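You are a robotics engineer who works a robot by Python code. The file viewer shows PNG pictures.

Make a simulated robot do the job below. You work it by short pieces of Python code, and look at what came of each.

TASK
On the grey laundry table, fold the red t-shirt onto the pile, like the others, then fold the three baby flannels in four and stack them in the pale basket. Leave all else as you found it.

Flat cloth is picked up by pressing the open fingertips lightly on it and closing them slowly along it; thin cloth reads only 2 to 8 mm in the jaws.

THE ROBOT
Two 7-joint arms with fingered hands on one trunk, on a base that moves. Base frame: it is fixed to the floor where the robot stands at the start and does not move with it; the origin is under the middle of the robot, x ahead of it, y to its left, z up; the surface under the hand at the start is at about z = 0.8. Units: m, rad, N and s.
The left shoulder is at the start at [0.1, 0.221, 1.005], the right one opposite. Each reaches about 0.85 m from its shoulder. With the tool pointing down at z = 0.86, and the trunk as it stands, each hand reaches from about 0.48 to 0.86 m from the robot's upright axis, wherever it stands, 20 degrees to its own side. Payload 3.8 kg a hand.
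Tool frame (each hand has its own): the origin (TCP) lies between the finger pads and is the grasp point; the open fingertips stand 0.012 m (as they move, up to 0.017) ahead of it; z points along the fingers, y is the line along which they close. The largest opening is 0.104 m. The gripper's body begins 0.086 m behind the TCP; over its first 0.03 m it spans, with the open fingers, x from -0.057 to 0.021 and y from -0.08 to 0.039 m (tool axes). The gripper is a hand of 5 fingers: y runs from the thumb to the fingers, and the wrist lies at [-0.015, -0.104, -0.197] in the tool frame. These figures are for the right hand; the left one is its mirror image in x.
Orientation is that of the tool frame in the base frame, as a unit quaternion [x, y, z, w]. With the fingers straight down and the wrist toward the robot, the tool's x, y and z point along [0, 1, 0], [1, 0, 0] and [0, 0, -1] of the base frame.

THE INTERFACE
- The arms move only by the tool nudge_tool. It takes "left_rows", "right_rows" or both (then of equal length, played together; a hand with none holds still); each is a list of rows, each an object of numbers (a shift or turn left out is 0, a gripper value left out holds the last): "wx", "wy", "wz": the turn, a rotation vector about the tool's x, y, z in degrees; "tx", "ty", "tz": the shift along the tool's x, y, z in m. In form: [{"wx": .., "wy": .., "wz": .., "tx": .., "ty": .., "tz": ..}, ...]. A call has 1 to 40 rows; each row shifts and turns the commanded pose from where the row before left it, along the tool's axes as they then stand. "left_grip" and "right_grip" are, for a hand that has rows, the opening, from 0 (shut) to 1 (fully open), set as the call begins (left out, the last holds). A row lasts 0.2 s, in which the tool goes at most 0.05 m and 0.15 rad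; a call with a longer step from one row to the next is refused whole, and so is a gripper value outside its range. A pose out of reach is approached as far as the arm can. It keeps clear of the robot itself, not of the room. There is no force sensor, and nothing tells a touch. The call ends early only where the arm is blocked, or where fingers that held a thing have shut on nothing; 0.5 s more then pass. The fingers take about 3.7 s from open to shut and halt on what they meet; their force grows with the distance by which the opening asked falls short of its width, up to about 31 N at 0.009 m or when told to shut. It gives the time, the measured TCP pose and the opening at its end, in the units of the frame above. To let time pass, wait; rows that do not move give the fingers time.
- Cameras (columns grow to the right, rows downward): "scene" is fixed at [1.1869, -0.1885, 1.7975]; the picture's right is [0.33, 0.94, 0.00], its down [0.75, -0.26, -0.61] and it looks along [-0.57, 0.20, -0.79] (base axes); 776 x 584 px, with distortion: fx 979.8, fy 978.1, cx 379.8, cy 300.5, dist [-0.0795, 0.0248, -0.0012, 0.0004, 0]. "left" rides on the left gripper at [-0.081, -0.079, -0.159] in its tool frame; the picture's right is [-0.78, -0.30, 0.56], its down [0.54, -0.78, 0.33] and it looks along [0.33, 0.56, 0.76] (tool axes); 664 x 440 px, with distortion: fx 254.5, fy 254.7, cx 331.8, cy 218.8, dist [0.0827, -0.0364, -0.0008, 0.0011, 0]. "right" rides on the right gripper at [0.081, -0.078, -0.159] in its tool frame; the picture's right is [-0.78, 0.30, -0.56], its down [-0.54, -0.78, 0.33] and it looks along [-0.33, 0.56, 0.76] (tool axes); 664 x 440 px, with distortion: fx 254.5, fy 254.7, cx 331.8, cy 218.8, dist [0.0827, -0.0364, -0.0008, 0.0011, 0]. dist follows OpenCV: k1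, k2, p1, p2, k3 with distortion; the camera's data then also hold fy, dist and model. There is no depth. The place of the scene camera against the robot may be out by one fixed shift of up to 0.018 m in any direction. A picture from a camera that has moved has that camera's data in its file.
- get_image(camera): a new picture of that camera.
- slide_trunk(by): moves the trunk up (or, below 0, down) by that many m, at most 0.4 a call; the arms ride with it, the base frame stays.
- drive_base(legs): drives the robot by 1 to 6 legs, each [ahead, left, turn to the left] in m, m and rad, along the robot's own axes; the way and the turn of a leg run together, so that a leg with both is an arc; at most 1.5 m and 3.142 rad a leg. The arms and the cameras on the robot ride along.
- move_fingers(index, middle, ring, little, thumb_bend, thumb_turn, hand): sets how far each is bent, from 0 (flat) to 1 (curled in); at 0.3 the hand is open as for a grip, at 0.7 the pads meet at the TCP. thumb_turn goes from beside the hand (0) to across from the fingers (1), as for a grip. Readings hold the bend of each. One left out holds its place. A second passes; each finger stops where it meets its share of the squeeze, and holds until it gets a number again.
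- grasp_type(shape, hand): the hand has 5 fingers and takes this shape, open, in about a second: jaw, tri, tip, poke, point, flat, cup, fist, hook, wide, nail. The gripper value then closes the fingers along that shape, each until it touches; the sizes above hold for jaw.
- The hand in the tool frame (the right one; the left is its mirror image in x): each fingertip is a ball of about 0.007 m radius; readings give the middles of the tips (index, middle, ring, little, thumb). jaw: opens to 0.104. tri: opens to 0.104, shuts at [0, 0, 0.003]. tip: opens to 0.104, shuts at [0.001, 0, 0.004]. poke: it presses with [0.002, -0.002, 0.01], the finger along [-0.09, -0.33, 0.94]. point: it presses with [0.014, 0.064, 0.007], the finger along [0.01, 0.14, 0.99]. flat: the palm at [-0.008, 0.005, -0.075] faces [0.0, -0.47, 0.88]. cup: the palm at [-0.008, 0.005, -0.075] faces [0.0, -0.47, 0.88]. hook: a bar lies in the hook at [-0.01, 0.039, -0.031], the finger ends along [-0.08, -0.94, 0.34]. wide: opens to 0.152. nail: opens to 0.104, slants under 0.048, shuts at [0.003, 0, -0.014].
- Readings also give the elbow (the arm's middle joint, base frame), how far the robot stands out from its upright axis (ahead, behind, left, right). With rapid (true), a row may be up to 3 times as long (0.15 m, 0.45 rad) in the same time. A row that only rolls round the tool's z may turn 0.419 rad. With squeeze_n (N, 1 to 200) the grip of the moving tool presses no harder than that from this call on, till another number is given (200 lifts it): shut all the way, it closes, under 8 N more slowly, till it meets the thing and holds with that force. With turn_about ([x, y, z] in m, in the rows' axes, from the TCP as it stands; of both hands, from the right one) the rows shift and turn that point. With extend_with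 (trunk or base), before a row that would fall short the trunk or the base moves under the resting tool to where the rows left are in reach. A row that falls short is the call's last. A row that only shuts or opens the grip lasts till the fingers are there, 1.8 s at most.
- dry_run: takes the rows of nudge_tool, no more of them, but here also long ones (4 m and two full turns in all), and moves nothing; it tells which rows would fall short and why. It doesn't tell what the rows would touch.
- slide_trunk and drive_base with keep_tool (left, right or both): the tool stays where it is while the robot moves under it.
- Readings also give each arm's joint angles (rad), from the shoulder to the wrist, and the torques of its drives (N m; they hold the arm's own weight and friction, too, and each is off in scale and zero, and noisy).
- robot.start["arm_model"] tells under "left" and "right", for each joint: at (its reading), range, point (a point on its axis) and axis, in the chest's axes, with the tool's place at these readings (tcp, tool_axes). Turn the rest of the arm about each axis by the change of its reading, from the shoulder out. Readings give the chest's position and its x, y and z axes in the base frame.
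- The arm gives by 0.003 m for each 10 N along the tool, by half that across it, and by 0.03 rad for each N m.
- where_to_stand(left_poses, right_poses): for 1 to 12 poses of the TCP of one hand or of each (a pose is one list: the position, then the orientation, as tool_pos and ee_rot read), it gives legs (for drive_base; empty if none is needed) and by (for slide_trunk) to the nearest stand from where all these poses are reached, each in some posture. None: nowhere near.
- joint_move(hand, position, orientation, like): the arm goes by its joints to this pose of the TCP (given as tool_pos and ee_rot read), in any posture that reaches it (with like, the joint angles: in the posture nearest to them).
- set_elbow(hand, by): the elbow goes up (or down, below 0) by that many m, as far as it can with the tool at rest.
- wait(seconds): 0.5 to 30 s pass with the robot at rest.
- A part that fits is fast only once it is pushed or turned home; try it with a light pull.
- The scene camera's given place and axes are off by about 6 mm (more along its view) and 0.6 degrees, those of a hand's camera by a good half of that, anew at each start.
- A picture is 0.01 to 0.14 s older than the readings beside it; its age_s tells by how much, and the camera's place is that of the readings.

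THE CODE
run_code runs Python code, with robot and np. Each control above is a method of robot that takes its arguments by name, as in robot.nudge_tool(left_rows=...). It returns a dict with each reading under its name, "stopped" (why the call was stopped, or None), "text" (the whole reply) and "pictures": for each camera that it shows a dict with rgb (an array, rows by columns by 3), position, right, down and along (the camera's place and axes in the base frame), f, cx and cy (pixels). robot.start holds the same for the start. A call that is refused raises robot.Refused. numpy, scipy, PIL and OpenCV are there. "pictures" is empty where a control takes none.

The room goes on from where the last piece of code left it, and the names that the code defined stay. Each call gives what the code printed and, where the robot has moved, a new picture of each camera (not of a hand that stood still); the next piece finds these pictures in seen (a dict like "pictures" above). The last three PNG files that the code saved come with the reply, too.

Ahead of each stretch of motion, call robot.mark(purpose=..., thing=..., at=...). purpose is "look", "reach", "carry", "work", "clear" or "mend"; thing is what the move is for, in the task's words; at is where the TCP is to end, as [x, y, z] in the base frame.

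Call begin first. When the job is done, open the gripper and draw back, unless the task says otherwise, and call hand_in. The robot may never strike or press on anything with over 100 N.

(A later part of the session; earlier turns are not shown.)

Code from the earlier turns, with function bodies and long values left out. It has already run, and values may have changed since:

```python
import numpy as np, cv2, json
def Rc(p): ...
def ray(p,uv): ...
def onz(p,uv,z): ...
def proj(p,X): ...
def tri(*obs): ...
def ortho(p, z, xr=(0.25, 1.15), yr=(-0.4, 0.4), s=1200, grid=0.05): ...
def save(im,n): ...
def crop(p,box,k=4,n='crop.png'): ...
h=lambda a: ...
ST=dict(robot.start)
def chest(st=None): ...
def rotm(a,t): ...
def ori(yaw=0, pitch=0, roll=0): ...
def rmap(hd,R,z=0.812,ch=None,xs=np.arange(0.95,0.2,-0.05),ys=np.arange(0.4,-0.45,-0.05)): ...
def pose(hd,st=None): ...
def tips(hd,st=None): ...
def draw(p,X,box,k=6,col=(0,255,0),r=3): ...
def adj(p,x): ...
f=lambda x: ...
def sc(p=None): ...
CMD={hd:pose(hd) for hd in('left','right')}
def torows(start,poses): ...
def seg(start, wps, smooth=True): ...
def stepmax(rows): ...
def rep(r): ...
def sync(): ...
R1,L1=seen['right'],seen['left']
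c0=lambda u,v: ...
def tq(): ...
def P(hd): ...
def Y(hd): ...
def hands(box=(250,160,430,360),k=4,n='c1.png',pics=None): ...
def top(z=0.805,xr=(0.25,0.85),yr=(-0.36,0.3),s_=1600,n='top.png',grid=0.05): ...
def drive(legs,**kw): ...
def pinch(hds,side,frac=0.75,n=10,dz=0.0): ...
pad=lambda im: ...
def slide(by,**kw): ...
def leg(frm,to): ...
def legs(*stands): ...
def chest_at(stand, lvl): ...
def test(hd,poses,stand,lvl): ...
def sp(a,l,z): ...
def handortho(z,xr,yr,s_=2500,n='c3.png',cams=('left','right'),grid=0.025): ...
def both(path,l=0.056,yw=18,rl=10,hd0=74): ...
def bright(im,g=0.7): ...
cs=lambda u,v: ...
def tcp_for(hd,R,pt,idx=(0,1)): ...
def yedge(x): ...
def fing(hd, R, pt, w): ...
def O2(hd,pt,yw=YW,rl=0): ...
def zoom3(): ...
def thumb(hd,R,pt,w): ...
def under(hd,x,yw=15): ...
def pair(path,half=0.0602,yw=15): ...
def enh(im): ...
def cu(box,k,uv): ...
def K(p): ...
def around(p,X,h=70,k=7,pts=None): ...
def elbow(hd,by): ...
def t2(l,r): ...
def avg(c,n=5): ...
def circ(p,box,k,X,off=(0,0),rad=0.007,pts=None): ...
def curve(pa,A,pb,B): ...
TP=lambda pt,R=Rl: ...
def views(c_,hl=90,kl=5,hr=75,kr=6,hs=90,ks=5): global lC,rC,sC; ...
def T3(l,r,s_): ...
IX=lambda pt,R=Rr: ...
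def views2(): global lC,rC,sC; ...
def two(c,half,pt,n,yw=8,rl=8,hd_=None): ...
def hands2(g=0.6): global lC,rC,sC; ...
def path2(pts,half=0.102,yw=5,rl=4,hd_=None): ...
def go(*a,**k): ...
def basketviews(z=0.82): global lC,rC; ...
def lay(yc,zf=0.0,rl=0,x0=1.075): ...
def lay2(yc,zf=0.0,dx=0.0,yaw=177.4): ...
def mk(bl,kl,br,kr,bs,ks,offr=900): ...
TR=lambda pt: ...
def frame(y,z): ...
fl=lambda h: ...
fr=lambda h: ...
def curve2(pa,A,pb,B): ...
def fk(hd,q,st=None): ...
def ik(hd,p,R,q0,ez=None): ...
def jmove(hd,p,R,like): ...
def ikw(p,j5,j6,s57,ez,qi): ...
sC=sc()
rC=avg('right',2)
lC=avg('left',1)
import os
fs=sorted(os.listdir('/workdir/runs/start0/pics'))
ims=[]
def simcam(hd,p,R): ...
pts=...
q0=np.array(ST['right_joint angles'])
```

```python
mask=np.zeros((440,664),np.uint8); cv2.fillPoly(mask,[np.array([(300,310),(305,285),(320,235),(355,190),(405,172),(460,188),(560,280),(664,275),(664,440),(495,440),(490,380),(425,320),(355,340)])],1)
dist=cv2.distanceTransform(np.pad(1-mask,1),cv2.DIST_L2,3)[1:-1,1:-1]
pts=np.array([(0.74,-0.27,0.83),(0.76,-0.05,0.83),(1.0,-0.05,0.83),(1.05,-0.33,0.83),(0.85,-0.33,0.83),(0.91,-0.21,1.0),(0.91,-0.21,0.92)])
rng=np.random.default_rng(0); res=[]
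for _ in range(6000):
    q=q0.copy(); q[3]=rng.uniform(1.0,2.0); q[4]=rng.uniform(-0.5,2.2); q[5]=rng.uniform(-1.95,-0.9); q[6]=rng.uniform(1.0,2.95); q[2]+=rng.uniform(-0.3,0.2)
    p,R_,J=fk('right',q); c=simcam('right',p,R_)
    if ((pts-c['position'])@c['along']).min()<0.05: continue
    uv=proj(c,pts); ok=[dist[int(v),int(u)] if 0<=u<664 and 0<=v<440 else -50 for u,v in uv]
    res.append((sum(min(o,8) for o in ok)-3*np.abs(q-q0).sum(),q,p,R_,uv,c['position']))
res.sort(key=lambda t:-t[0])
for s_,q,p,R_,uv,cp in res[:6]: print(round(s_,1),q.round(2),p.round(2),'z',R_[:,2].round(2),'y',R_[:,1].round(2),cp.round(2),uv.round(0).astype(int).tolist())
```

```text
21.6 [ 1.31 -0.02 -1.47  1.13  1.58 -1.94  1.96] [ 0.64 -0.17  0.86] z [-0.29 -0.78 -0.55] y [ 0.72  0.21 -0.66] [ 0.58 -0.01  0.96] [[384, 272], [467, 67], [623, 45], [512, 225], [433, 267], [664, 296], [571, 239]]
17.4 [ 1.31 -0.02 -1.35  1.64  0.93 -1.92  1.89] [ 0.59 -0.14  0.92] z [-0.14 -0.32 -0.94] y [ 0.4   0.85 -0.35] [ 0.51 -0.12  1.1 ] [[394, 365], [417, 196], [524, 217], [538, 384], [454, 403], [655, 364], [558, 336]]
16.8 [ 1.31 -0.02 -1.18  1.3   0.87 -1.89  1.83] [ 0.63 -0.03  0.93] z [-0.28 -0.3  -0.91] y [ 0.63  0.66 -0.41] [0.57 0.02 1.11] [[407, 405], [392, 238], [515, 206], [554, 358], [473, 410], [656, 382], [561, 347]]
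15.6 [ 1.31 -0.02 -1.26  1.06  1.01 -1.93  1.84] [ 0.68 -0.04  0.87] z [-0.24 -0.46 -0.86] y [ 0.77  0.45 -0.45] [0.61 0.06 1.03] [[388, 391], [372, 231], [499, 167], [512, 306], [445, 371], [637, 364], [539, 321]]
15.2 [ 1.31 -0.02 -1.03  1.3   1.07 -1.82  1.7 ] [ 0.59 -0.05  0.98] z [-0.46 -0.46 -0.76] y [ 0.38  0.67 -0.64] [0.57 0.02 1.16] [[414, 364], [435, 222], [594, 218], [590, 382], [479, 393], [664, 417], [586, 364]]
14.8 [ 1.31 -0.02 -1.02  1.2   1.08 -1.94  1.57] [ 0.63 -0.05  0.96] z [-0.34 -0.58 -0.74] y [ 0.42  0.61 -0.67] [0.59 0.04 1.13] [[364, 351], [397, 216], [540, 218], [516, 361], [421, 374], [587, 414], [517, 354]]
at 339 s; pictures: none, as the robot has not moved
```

```python
res=[]
for _ in range(9000):
    q=np.array([rng.uniform(1.3,2.3),rng.uniform(-0.1,0.9),rng.uniform(-1.9,-0.7),rng.uniform(1.3,2.4),rng.uniform(0.3,2.2),rng.uniform(-1.95,-0.8),rng.uniform(1.0,2.9)])
    p,R_,J=fk('right',q)
    if J[3][2]<1.05 or p[2]<0.93 or (p[1]>-0.05 and p[0]<0.78): continue
    c=simcam('right',p,R_); P_=pts.copy(); P_[5]=J[3]-[0,0,0.09]; P_[6]=J[3]-[0,0,0.18]
    if ((P_-c['position'])@c['along']).min()<0.05: continue
    uv=proj(c,P_); ok=[(min(dist[int(v),int(u)],8) if dist[int(v),int(u)]>0 else -12) if 0<=u<664 and 0<=v<440 else -12 for u,v in uv]
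    res.append((sum(ok)-4*np.abs(q-q0).sum(),q,p,R_,uv,c['position'],J[3]))
res.sort(key=lambda t:-t[0])
for s_,q,p,R_,uv,cp,el in res[:8]: print(round(s_,1),q.round(2),p.round(2),'z',R_[:,2].round(2),'y',R_[:,1].round(2),cp.round(2),el.round(2),uv.round(0).astype(int).tolist())
```

```text
20.2 [ 2.09  0.15 -1.58  2.04  2.02 -1.91  2.32] [ 0.71 -0.29  1.05] z [ 0.11 -0.48 -0.87] y [ 0.6   0.73 -0.33] [ 0.58 -0.23  1.18] [ 0.96 -0.22  1.29] [[246, 206], [269, 46], [377, 101], [373, 236], [304, 242], [646, 214], [526, 202]]
19.5 [ 2.29  0.07 -1.35  1.35  2.17 -1.94  2.57] [ 0.6  -0.19  1.25] z [-0.53 -0.28 -0.8 ] y [ 0.74  0.32 -0.6 ] [ 0.6  -0.1   1.43] [ 0.93 -0.25  1.35] [[340, 193], [303, 102], [393, 52], [446, 153], [386, 192], [645, 131], [547, 138]]
18.5 [ 1.53 -0.09 -0.95  1.41  1.69 -1.94  2.29] [ 0.54 -0.19  1.14] z [-0.6  -0.64 -0.48] y [ 0.35  0.32 -0.88] [ 0.55 -0.05  1.28] [ 0.89 -0.2   1.15] [[433, 177], [471, 30], [640, 16], [593, 189], [486, 199], [684, 191], [606, 158]]
17.9 [ 1.92  0.45 -1.81  1.69  2.14 -1.91  2.67] [ 0.79 -0.17  0.99] z [-0.34 -0.5  -0.8 ] y [ 0.94 -0.18 -0.29] [ 0.77 -0.01  1.1 ] [ 1.04 -0.23  1.23] [[253, 282], [58, 166], [247, -36], [367, 140], [314, 232], [653, 74], [521, 80]]
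17.2 [ 2.26  0.43 -1.49  2.26  1.58 -1.94  1.69] [ 0.77 -0.2   1.13] z [ 0.31  0.   -0.95] y [0.1  0.99 0.04] [ 0.63 -0.27  1.25] [ 1.04 -0.26  1.33] [[112, 327], [212, 196], [303, 256], [279, 409], [173, 396], [568, 435], [467, 411]]
15.9 [ 1.93  0.59 -1.6   2.2   1.8  -1.93  2.51] [ 0.8  -0.22  1.02] z [-0.15 -0.35 -0.92] y [ 0.83  0.46 -0.31] [ 0.72 -0.14  1.17] [ 1.08 -0.25  1.24] [[214, 294], [141, 108], [320, 81], [384, 231], [302, 286], [652, 165], [532, 173]]
15.4 [ 2.21  0.89 -1.33  1.97  1.79 -1.95  1.4 ] [ 0.88 -0.15  1.22] z [-0.11 -0.27 -0.96] y [ 0.31  0.91 -0.29] [ 0.8  -0.15  1.39] [ 1.15 -0.32  1.28] [[152, 307], [200, 192], [312, 220], [309, 347], [212, 345], [513, 463], [445, 415]]
15.3 [ 2.22  0.75 -1.77  2.14  2.08 -1.91  2.16] [ 0.85 -0.23  1.07] z [-0.16 -0.54 -0.82] y [ 0.79  0.43 -0.44] [ 0.77 -0.12  1.21] [ 1.12 -0.29  1.29] [[151, 255], [77, 54], [293, 51], [341, 215], [247, 257], [633, 252], [524, 226]]
at 339 s; pictures: none, as the robot has not moved
```

```python
RL=frame([0.80,0.50,-0.30],[-0.12,-0.38,-0.92]); pL=np.array([0.80,-0.19,1.07])
q,e=ik('right',pL,RL,np.array([1.93,0.59,-1.6,2.2,1.8,-1.93,2.51]),None); print(q.round(2),e,fk('right',q)[2][[3,5]].round(2))
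c=simcam('right',pL,RL); print(np.round(c['position'],2),proj(c,pts[:5]).round(0).tolist())
Rw=[((0.70,-0.09,1.14),ori(32,-8,40),5),(pL,RL,8)]
r=go(right=Rw,dry=True)
# follow the path with a least-change IK to foresee the elbow
def foresee(hd,wps,smooth=True):
    q=np.array(ST[hd+'_joint angles']); out=[]
    for p_,R_ in seg(CMD[hd],wps,smooth):
        q,e=ik(hd,p_,R_,q,None); out.append(np.r_[fk(hd,q)[2][3],e,q])
    return np.array(out)
print(foresee('right',Rw).round(2))
```

```text
[ 2.02  0.55 -1.56  2.03  1.87 -2.01  2.33] 1.4932304446234398e-06 [[ 1.07 -0.25  1.26]
 [ 0.75 -0.18  1.29]]
[ 0.71 -0.11  1.22] [[210.0, 299.0], [159.0, 140.0], [313.0, 115.0], [365.0, 246.0], [288.0, 294.0]]
{'right_rows': array([0.024, 0.122])}
every row is in reach
right fingertips at the last pose, as now bent (base frame): [[0.815, -0.176, 1.058], [0.825, -0.189, 1.062], [0.835, -0.201, 1.07], [0.848, -0.206, 1.084], [0.779, -0.205, 1.076]]
[[ 0.87 -0.26  1.01  0.    1.   -0.17 -0.94  1.96 -0.43 -2.01  2.12]
 [ 0.83 -0.29  0.98  0.    0.82 -0.32 -0.81  2.03 -0.62 -2.01  1.83]
 [ 0.81 -0.32  0.97  0.03  0.71 -0.4  -0.75  2.1  -0.72 -2.01  1.62]
 [ 0.81 -0.33  0.96  0.11  0.64 -0.4  -0.74  2.19 -0.75 -2.01  1.51]
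 [ 0.81 -0.35  0.95  0.19  0.57 -0.4  -0.74  2.27 -0.77 -2.01  1.41]
 [ 0.8  -0.36  0.94  0.28  0.51 -0.4  -0.74  2.33 -0.81 -2.01  1.29]
 [ 0.8  -0.38  0.94  0.37  0.45 -0.4  -0.75  2.39 -0.86 -2.01  1.19]
 [ 0.8  -0.39  0.93  0.46  0.4  -0.4  -0.77  2.43 -0.93 -2.01  1.08]
 [ 0.8  -0.41  0.93  0.53  0.34 -0.4  -0.8   2.47 -1.01 -2.01  0.97]
 [ 0.8  -0.42  0.92  0.6   0.29 -0.4  -0.82  2.49 -1.1  -2.01  0.86]
 [ 0.8  -0.43  0.92  0.66  0.24 -0.4  -0.85  2.49 -1.2  -2.01  0.74]
 [ 0.8  -0.44  0.92  0.71  0.2  -0.4  -0.88  2.49 -1.29 -2.01  0.63]
 [ 0.8  -0.45  0.92  0.75  0.16 -0.4  -0.9   2.47 -1.39 -2.01  0.51]]
at 341 s; pictures: scene
```

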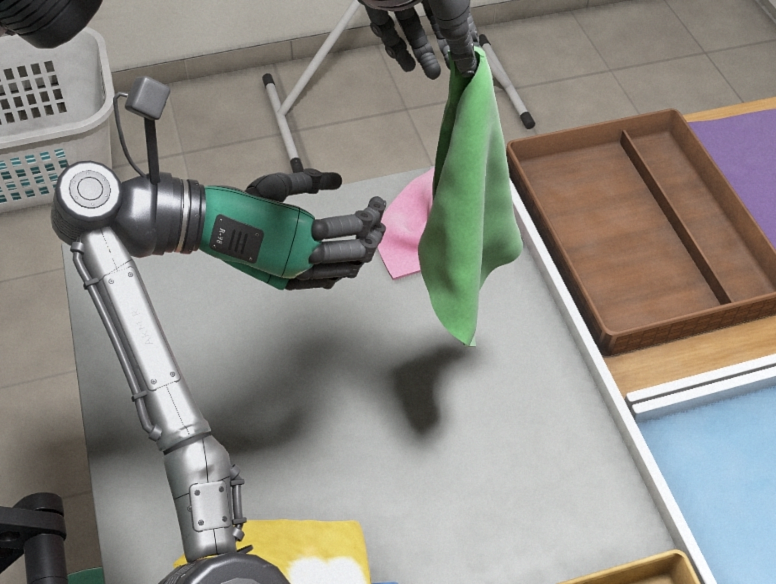

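```python
q1=np.array([1.95,0.52,-1.52,2.05,1.65,-1.85,2.40])
pL,RL,J=fk('right',q1); c=simcam('right',pL,RL); print(pL.round(3),RL.round(2),np.round(c['position'],2),proj(c,pts[:5]).round(0).tolist(),proj(c,np.array([J[3]-[0,0,0.09],J[3]-[0,0,0.18]])).round(0))
for s_ in np.linspace(0,1,8):
    p,R,J=fk('right',q0+(q1-q0)*s_); print(p.round(2),'elbow',J[3].round(2),'wrist',J[5].round(2),'cam',(p+R@[0.081,-0.078,-0.159]).round(2))
print(fk('left',ST['left_joint angles'])[2].round(2))
```

```text
[ 0.754 -0.154  1.053] [[-0.6   0.76 -0.27]
 [ 0.8   0.56 -0.19]
 [ 0.01 -0.33 -0.94]] [ 0.69 -0.1   1.23] [[288.0, 323.0], [247.0, 186.0], [370.0, 147.0], [434.0, 271.0], [357.0, 321.0]] [[697. 215.]
 [576. 221.]]
[ 0.62 -0.01  1.16] elbow [ 0.91 -0.21  1.08] wrist [ 0.62 -0.23  1.23] cam [ 0.61 -0.15  1.3 ]
[ 0.62 -0.02  1.14] elbow [ 0.93 -0.21  1.1 ] wrist [ 0.63 -0.22  1.23] cam [ 0.61 -0.14  1.29]
[ 0.63 -0.03  1.11] elbow [ 0.96 -0.2   1.13] wrist [ 0.64 -0.22  1.23] cam [ 0.61 -0.13  1.28]
[ 0.65 -0.04  1.09] elbow [ 0.98 -0.2   1.15] wrist [ 0.66 -0.21  1.24] cam [ 0.61 -0.12  1.26]
[ 0.67 -0.06  1.07] elbow [ 1.   -0.2   1.18] wrist [ 0.68 -0.2   1.24] cam [ 0.63 -0.11  1.25]
[ 0.7  -0.09  1.06] elbow [ 1.02 -0.21  1.2 ] wrist [ 0.7  -0.2   1.25] cam [ 0.65 -0.1   1.24]
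[ 0.73 -0.12  1.05] elbow [ 1.04 -0.22  1.23] wrist [ 0.72 -0.19  1.26] cam [ 0.67 -0.1   1.23]
[ 0.75 -0.15  1.05] elbow [ 1.06 -0.24  1.25] wrist [ 0.74 -0.19  1.27] cam [ 0.69 -0.1   1.23]
[[ 0.56 -0.47  1.18]
 [ 0.49 -0.47  1.18]
 [ 0.47 -0.4   1.22]
 [ 0.47 -0.23  1.34]
 [ 0.52 -0.15  1.39]
 [ 0.69 -0.03  1.47]
 [ 0.66 -0.01  1.43]]
at 341 s; pictures: none, as the robot has not moved
```

```python
gx,gy=np.meshgrid(np.linspace(0.74,1.08,8),np.linspace(-0.33,-0.06,6)); G_=np.c_[gx.ravel(),gy.ravel(),np.full(gx.size,0.84)]
res=[]
for _ in range(5000):
    q=q1+rng.normal(0,1,7)*[0.15,0.18,0.2,0.15,0.2,0.0,0.4]; q[5]=rng.uniform(-1.88,-1.6)
    if q[6]>2.8 or q[3]>2.3: continue
    p,R_,J=fk('right',q)
    if p[2]<1.0: continue
    c=simcam('right',p,R_); P_=np.r_[G_,[J[3]-[0,0,0.12],J[3]-[0,0,0.2]]]
    uv=proj(c,P_); ok=np.array([0<=u<664 and 0<=v<440 and dist[int(v),int(u)]>3 for u,v in uv])
    res.append((ok[:-2].sum()+4*ok[-2:].sum()-3*np.abs(q-q0).sum(),ok.sum(),q,p,R_,c['position'],J[3]))
res.sort(key=lambda t:-t[0])
for s_,n_,q,p,R_,cp,el in res[:6]: print(round(s_,1),n_,q.round(2),p.round(2),'z',R_[:,2].round(2),'y',R_[:,1].round(2),cp.round(2),el.round(2))
```

```text
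41.2 46 [ 1.8   0.36 -1.33  2.14  1.96 -1.85  2.63] [ 0.69 -0.29  1.06] z [-0.34 -0.5  -0.8 ] y [ 0.67  0.47 -0.58] [ 0.64 -0.19  1.22] [ 1.02 -0.21  1.21]
39.2 45 [ 1.89  0.53 -1.24  2.15  2.11 -1.86  2.44] [ 0.73 -0.28  1.11] z [-0.37 -0.55 -0.75] y [ 0.57  0.5  -0.65] [ 0.68 -0.18  1.28] [ 1.07 -0.24  1.24]
38.7 44 [ 1.97  0.28 -1.46  1.94  2.09 -1.84  2.44] [ 0.68 -0.27  1.08] z [-0.25 -0.58 -0.78] y [ 0.67  0.48 -0.57] [ 0.61 -0.16  1.23] [ 1.   -0.22  1.26]
38.7 46 [ 2.    0.44 -1.52  2.2   2.1  -1.85  2.8 ] [ 0.75 -0.29  1.05] z [-0.25 -0.41 -0.88] y [ 0.86  0.33 -0.4 ] [ 0.68 -0.18  1.2 ] [ 1.04 -0.23  1.26]
36.9 43 [ 1.8   0.66 -1.51  1.8   2.13 -1.87  2.62] [ 0.78 -0.17  1.04] z [-0.6  -0.44 -0.67] y [ 0.79 -0.17 -0.59] [ 0.8  -0.01  1.16] [ 1.1  -0.25  1.21]
36.8 45 [ 2.21  0.73 -1.81  2.01  2.06 -1.86  2.54] [ 0.84 -0.18  1.07] z [-0.35 -0.31 -0.88] y [ 0.92  0.08 -0.39] [ 0.81 -0.06  1.22] [ 1.11 -0.29  1.29]
at 341 s; pictures: none, as the robot has not moved
```

```python
q1=np.array([1.88,0.42,-1.40,2.15,2.0,-1.85,2.65]); pL,RL,J=fk('right',q1)
for s_ in np.linspace(0,1,6):
    p,R,J=fk('right',q0+(q1-q0)*s_); print(p.round(2),'elbow',J[3].round(2),'cam',(p+R@[0.081,-0.078,-0.159]).round(2))
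robot.mark(purpose='mend',thing='pile of t-shirts',at=[float(v) for v in pL])
r=jmove('right',pL,RL,q1)
rC=avg('right',2); save(cv2.resize(rC['rgb'],None,fx=2.5,fy=2.5,interpolation=cv2.INTER_CUBIC),'c2.png')
```

```text
[ 0.62 -0.01  1.16] elbow [ 0.91 -0.21  1.08] cam [ 0.61 -0.15  1.3 ]
[ 0.61 -0.04  1.12] elbow [ 0.94 -0.2   1.11] cam [ 0.6  -0.14  1.29]
[ 0.61 -0.08  1.08] elbow [ 0.96 -0.2   1.14] cam [ 0.61 -0.14  1.27]
[ 0.64 -0.14  1.06] elbow [ 0.99 -0.2   1.17] cam [ 0.62 -0.14  1.25]
[ 0.68 -0.2   1.05] elbow [ 1.01 -0.21  1.21] cam [ 0.63 -0.15  1.23]
[ 0.72 -0.28  1.06] elbow [ 1.04 -0.22  1.24] cam [ 0.66 -0.17  1.21]
t 344.2 stopped None base [0.7079, -0.5239, 1.532]
  left [0.6159 0.0756 1.29  ] dev mm [0. 0. 0.] deg [0. 0. 0.] w 0.0 [0.69, 0.7, 0.72, 0.72, 0.7, 1.0]
  right [ 0.7158 -0.2764  1.0579] dev mm [0. 0. 0.] deg [0. 0. 0.] w 0.0345 [0.57, 0.57, 0.57, 0.57, 0.57, 1.0]
[1.897, 0.424, -1.41, 2.149, 2.012, -1.84, 2.644] [1.0369, -0.2249, 1.239]
at 345 s; pictures: scene, right, c2.png
```

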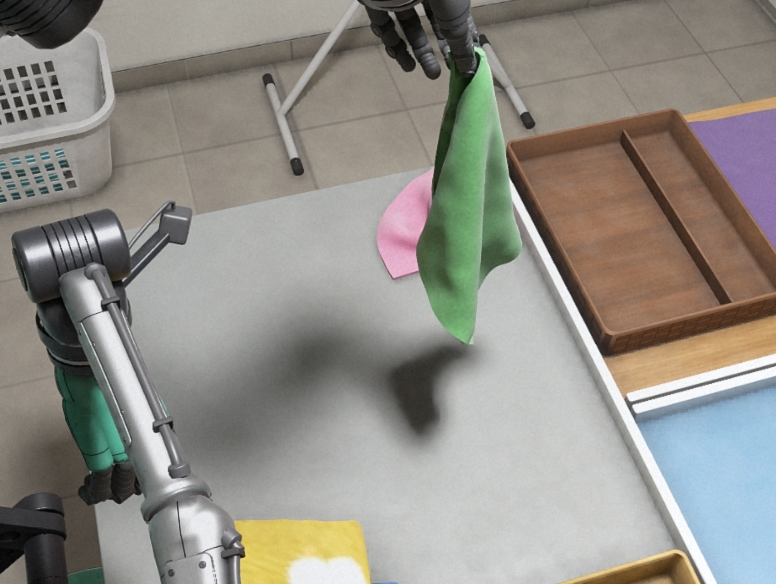

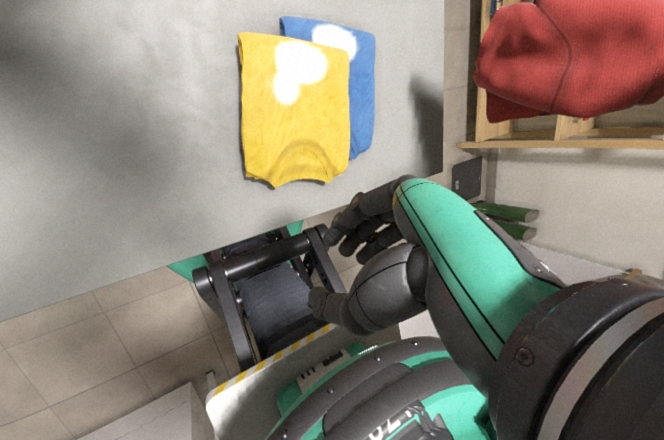

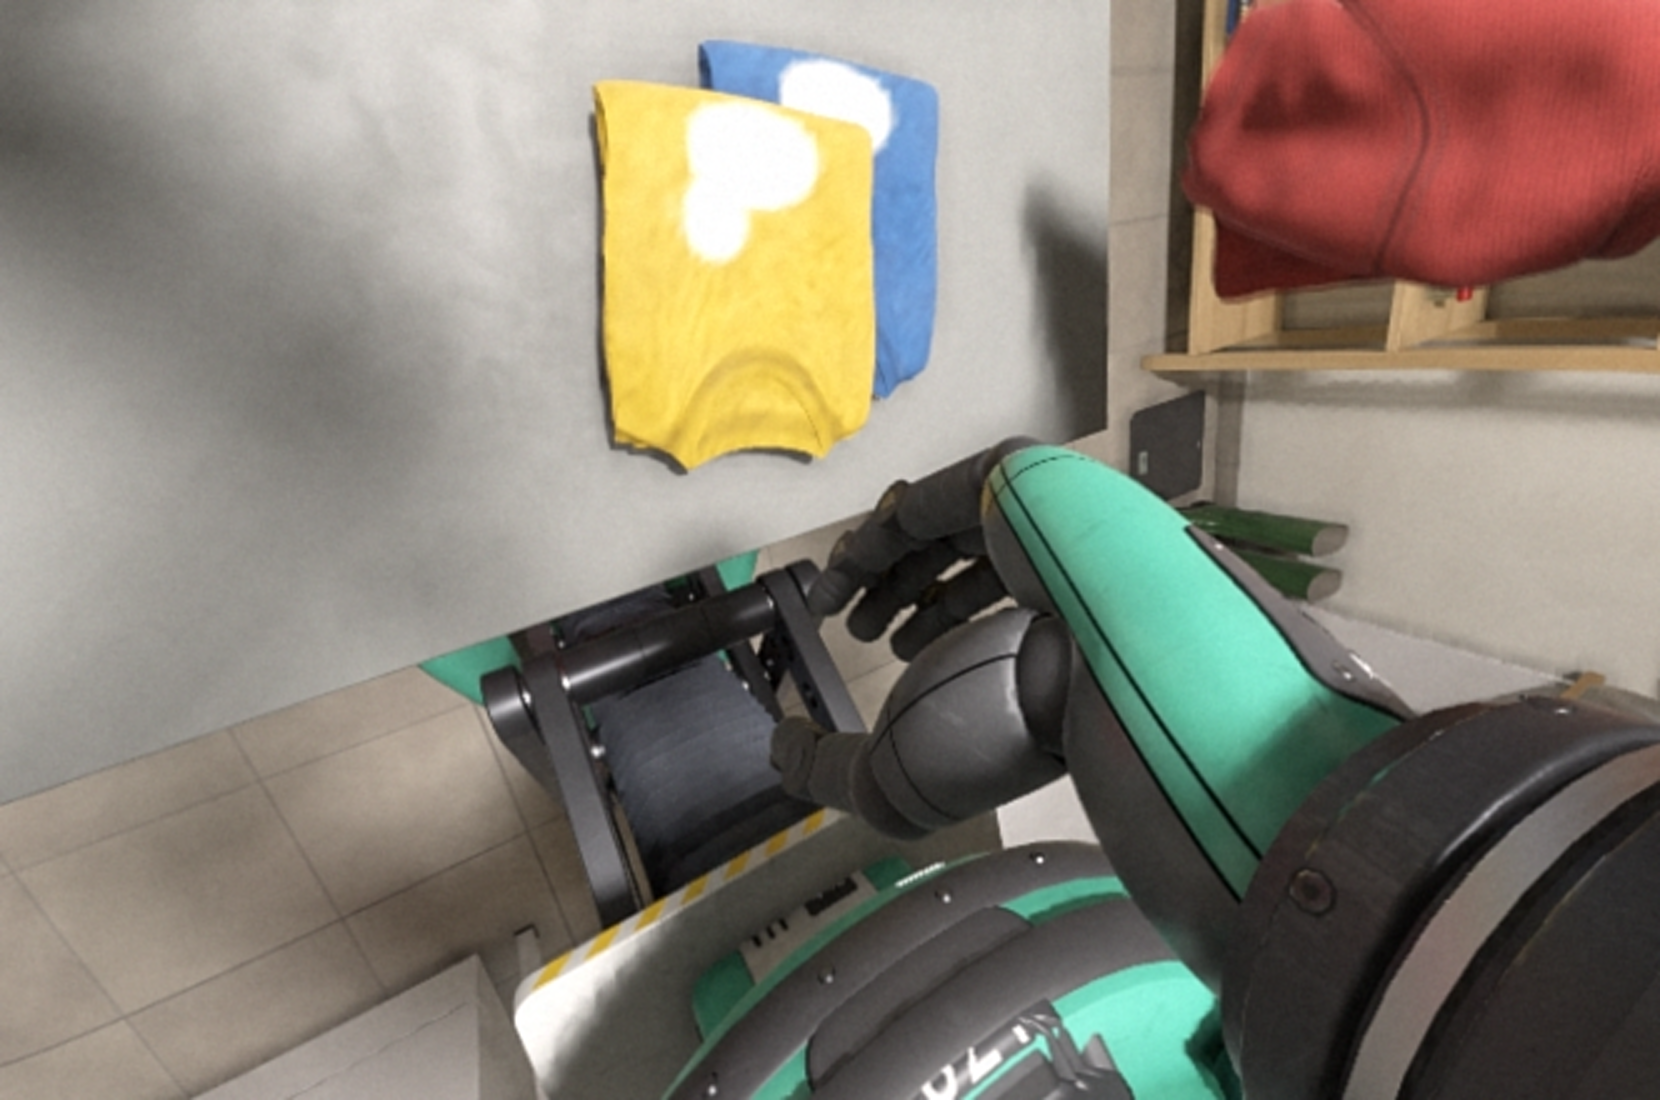

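```python
rP=rC
o=np.array(rC['position'])
for uv in((474,68),(488,118),(600,113),(660,95),(560,50),(500,5)):
    d=ray(rC,uv)[0]; print(uv,[ (o+d*(x-o[0])/d[0]).round(2).tolist() for x in(0.98,1.04)])
save(np.hstack([ortho(rC,0.83,(0.68,1.05),(-0.34,0.0),2200,0.05),ortho(L1,0.835,(0.68,1.05),(-0.34,0.0),2200,0.05)]),'c3.png')
Lw=[((0.55,0.15,1.15),ori(70,15,0),12),((0.53,0.17,1.08),ori(45,8,10),4),((0.60,0.175,1.0),ori(30,0,20),4),((0.71,0.18,0.905),ori(25,-5,28),4),((0.81,0.18,0.845),ori(22,-8,32),4)]
print(ori(22,-8,32).round(2)); print(foresee('left',Lw)[::2].round(2))
```

```text
(474, 68) [[0.98, -0.17, 0.98], [1.04, -0.17, 0.94]]
(488, 118) [[0.98, -0.22, 1.0], [1.04, -0.23, 0.96]]
(600, 113) [[0.98, -0.23, 1.1], [1.04, -0.24, 1.08]]
(660, 95) [[0.98, -0.22, 1.14], [1.04, -0.23, 1.12]]
(560, 50) [[0.98, -0.17, 1.07], [1.04, -0.17, 1.04]]
(500, 5) [[0.98, -0.12, 1.01], [1.04, -0.11, 0.97]]
[[-0.25  0.92 -0.31]
 [ 0.81  0.37  0.45]
 [ 0.52 -0.14 -0.84]]
[[ 0.45 -0.23  1.34  0.    2.28  0.29 -1.61  1.13  1.26 -1.93  2.02]
 [ 0.41 -0.23  1.32  0.    2.25  0.42 -1.62  1.3   1.22 -1.76  1.82]
 [ 0.37 -0.24  1.31  0.    2.21  0.55 -1.63  1.43  1.18 -1.57  1.6 ]
 [ 0.34 -0.25  1.29  0.    2.16  0.67 -1.63  1.51  1.17 -1.37  1.34]
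 [ 0.32 -0.25  1.27  0.    2.1   0.76 -1.63  1.53  1.21 -1.17  1.03]
 [ 0.31 -0.25  1.25  0.    2.02  0.81 -1.61  1.49  1.33 -0.99  0.64]
 [ 0.31 -0.25  1.23  0.    1.94  0.82 -1.58  1.39  1.5  -0.91  0.22]
 [ 0.32 -0.24  1.21  0.    1.85  0.78 -1.54  1.27  1.64 -0.92 -0.18]
 [ 0.33 -0.23  1.2   0.    1.79  0.73 -1.54  1.2   1.69 -0.92 -0.42]
 [ 0.35 -0.21  1.19  0.    1.75  0.64 -1.58  1.19  1.63 -0.88 -0.5 ]
 [ 0.38 -0.2   1.18  0.    1.71  0.52 -1.64  1.15  1.54 -0.81 -0.5 ]
 [ 0.43 -0.18  1.16  0.    1.65  0.34 -1.71  1.05  1.42 -0.73 -0.43]
 [ 0.49 -0.18  1.14  0.    1.59  0.15 -1.75  0.88  1.35 -0.68 -0.42]
 [ 0.55 -0.19  1.12  0.    1.51 -0.08 -1.76  0.6   1.36 -0.65 -0.51]]
at 345 s; pictures: c3.png
```

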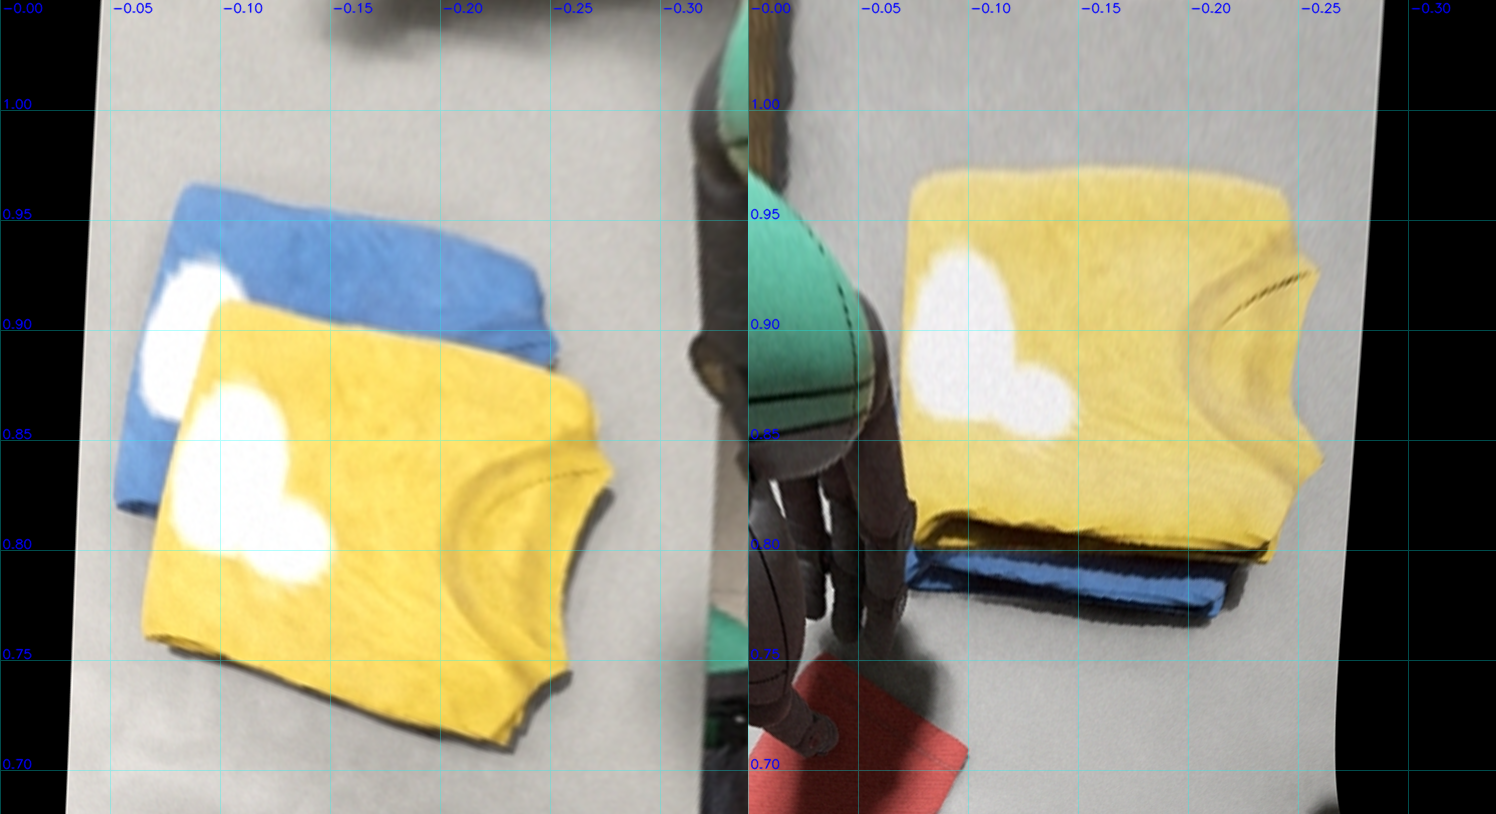

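```python
Lw=[((0.55,0.14,1.19),ori(72,15,0),13),((0.525,0.16,1.11),ori(42,8,10),5),((0.595,0.165,1.01),ori(28,0,20),5),((0.705,0.17,0.91),ori(24,-6,28),5),((0.80,0.175,0.845),ori(22,-12,32),5)]
print(foresee('left',Lw)[::4].round(2))
r=go(left=Lw,dry=True)
if 'every row is in reach' in r['text']:
    robot.mark(purpose='mend',thing='green flannel',at=[0.80,0.175,0.845])
    r=go(left=Lw); print(ST['left_joint angles'],ST['left_elbow'])
```

```text
[[ 0.45 -0.23  1.34  0.    2.28  0.27 -1.61  1.1   1.27 -1.94  2.02]
 [ 0.38 -0.24  1.32  0.    2.25  0.5  -1.62  1.37  1.2  -1.65  1.62]
 [ 0.33 -0.25  1.29  0.    2.17  0.7  -1.6   1.5   1.21 -1.3   1.13]
 [ 0.31 -0.26  1.25  0.    2.03  0.81 -1.56  1.44  1.42 -1.03  0.44]
 [ 0.31 -0.24  1.22  0.    1.88  0.79 -1.49  1.25  1.69 -1.   -0.26]
 [ 0.33 -0.22  1.2   0.    1.77  0.71 -1.52  1.23  1.67 -0.94 -0.53]
 [ 0.38 -0.2   1.18  0.    1.69  0.51 -1.63  1.2   1.5  -0.81 -0.49]
 [ 0.47 -0.18  1.15  0.    1.61  0.21 -1.73  0.97  1.33 -0.73 -0.4 ]
 [ 0.62 -0.22  1.11  0.    1.45 -0.31 -1.69  0.22  1.41 -0.7  -0.75]]
{'left_rows': array([0.032, 0.13 ])}
every row is in reach
left fingertips at the last pose, as now bent (base frame): [[0.804, 0.172, 0.837], [0.801, 0.185, 0.845], [0.793, 0.197, 0.859], [0.798, 0.205, 0.878], [0.795, 0.174, 0.844]]
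t 352.9 stopped None base [0.7079, -0.5239, 1.532]
  left [0.8016 0.1741 0.8458] dev mm [ 1.6 -0.9  0.8] deg [ 0.2 -0.3  0.2] w 0.0 [0.69, 0.71, 0.72, 0.72, 0.7, 1.0]
  right [ 0.7156 -0.2764  1.0577] dev mm [-0.2  0.  -0.2] deg [0. 0. 0.] w 0.0345 [0.57, 0.57, 0.57, 0.57, 0.57, 1.0]
[1.454, -0.29, -1.703, 0.272, 1.396, -0.691, -0.705] [0.6128, -0.2139, 1.1121]
at 353 s; pictures: scene, left
```

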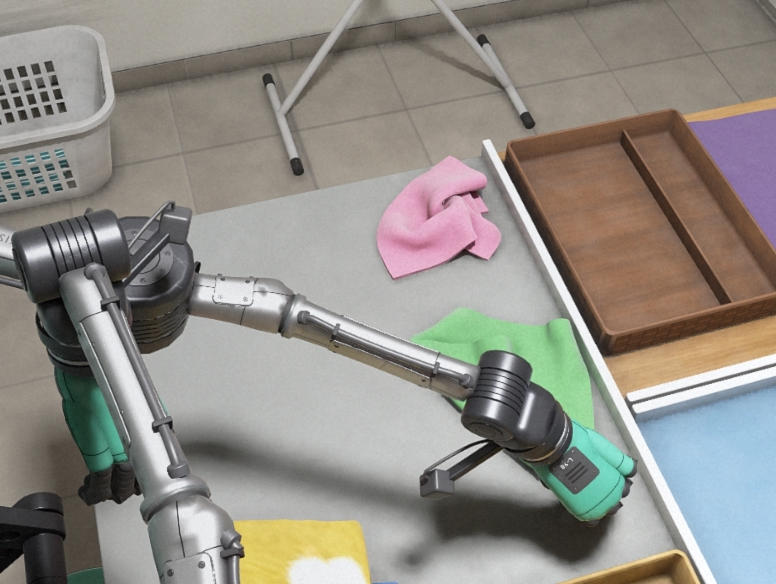

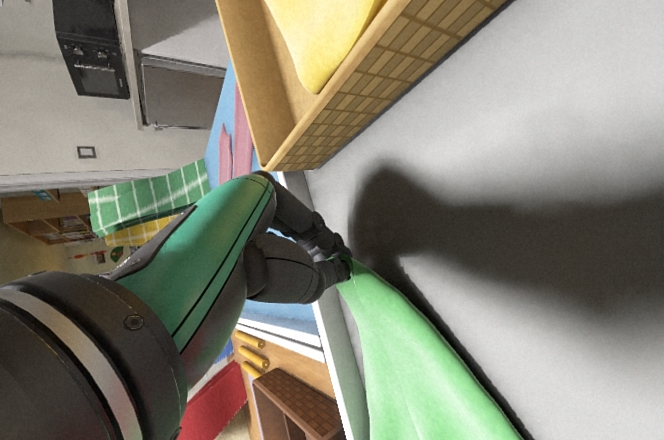

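```python
lC=avg('left',1); rC=avg('right',1)
T_=np.array([(1.04,-0.22,1.24),(1.04,-0.22,1.15),(1.02,-0.2,0.95),(0.89,-0.15,0.83)])
for p,o in(((0.76,0.03,1.02),(-15,45,0)),((0.76,0.03,1.02),(-20,55,10)),((0.76,0.03,1.05),(-25,60,0)),((0.74,0.0,1.05),(-10,60,-20)),((0.76,0.04,1.05),(-5,60,20))):
    R_=ori(*o); c=simcam('left',p,R_); Lw=[((0.80,0.17,0.87),ori(20,-8,30),3),(p,R_,11)]; F=foresee('left',Lw)
    print(p,o,np.round(c['position'],2),proj(c,T_).round(0).astype(int).tolist(),F[-1].round(2),F[:,2].min().round(2),F[:,9].max().round(2))
```

```text
(0.76, 0.03, 1.02) (-15, 45, 0) [ 0.58 -0.01  1.08] [[371, 7], [403, 58], [462, 165], [535, 263]] [ 0.43 -0.2   1.07  0.    1.24  0.32 -0.93  0.9   2.35 -1.39 -1.45] 1.07 -0.7
(0.76, 0.03, 1.02) (-20, 55, 10) [ 0.57 -0.02  1.04] [[385, 41], [419, 80], [493, 177], [590, 277]] [ 0.43 -0.22  1.04  0.    1.12  0.33 -0.83  0.96  2.44 -1.34 -1.61] 1.04 -0.68
(0.76, 0.03, 1.05) (-25, 60, 0) [0.57 0.03 1.06] [[384, 108], [410, 146], [468, 237], [558, 339]] [ 0.52 -0.19  1.12  0.02  1.41 -0.01 -0.73  0.19  2.37 -1.83 -1.67] 1.11 -0.7
(0.74, 0.0, 1.05) (-10, 60, -20) [0.55 0.01 1.07] [[383, 126], [400, 166], [438, 263], [494, 371]] [ 0.47 -0.2   1.07  0.    1.23  0.19 -0.79  0.66  2.49 -1.7  -1.37] 1.07 -0.7
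(0.76, 0.04, 1.05) (-5, 60, 20) [ 0.61 -0.08  1.04] [[465, -49], [521, -7], [655, 120], [-10000, -10000]] [ 0.37 -0.27  1.    0.    0.86  0.52 -0.71  1.49  2.37 -0.76 -1.56] 1.0 -0.53
at 354 s; pictures: none, as the robot has not moved
```

```python
Lw=[((0.802,0.174,0.848),ori(22,-12,32),3),((0.795,0.15,0.90),ori(16,0,24),3),((0.74,0.0,1.05),ori(-10,55,-15),11)]
print(foresee('left',Lw)[::3].round(2))
r=go(left=Lw,dry=True)
if 'every row is in reach' in r['text']:
    robot.mark(purpose='mend',thing='red t-shirt',at=[0.74,0.0,1.05])
    r=go(left=Lw,lg=0.45); print(ST['left_joint angles'],ST['left_elbow'])
    lC=avg('left',3); save(bright(crop(lC,(320,80,560,330),5,None),0.75),'c2.png')
```

```text
[[ 0.62 -0.22  1.11  0.01  1.44 -0.33 -1.67  0.19  1.41 -0.69 -0.77]
 [ 0.64 -0.23  1.12  0.04  1.46 -0.39 -1.54  0.03  1.53 -0.73 -1.  ]
 [ 0.61 -0.21  1.15  0.2   1.57 -0.28 -1.44  0.03  1.95 -1.04 -1.31]
 [ 0.58 -0.19  1.15  0.19  1.58 -0.16 -1.54  0.03  2.47 -1.34 -1.54]
 [ 0.56 -0.19  1.14  0.16  1.56 -0.08 -1.64  0.03  2.86 -1.61 -1.61]
 [ 0.55 -0.19  1.13  0.14  1.51 -0.05 -1.38  0.03  2.86 -1.88 -1.59]]
{'left_rows': array([0.023, 0.123])}
every row is in reach
left fingertips at the last pose, as now bent (base frame): [[0.744, -0.01, 1.052], [0.749, 0.006, 1.05], [0.751, 0.024, 1.045], [0.748, 0.043, 1.053], [0.74, -0.001, 1.045]]
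t 357.8 stopped None base [0.7079, -0.5239, 1.532]
  left [ 7.4120e-01 -9.0000e-04  1.0506e+00] dev mm [ 1.2 -0.9  0.6] deg [ 0.  -0.3  0.2] w 0.0474 [0.52, 0.52, 0.52, 0.52, 0.52, 1.0]
  right [ 0.7157 -0.2767  1.0574] dev mm [-0.1 -0.3 -0.5] deg [0. 0. 0.] w 0.0345 [0.57, 0.57, 0.57, 0.57, 0.57, 1.0]
[1.182, 0.309, -0.819, 0.897, 2.461, -1.539, -1.323] [0.433, -0.211, 1.0578]
at 358 s; pictures: scene, left, c2.png
```

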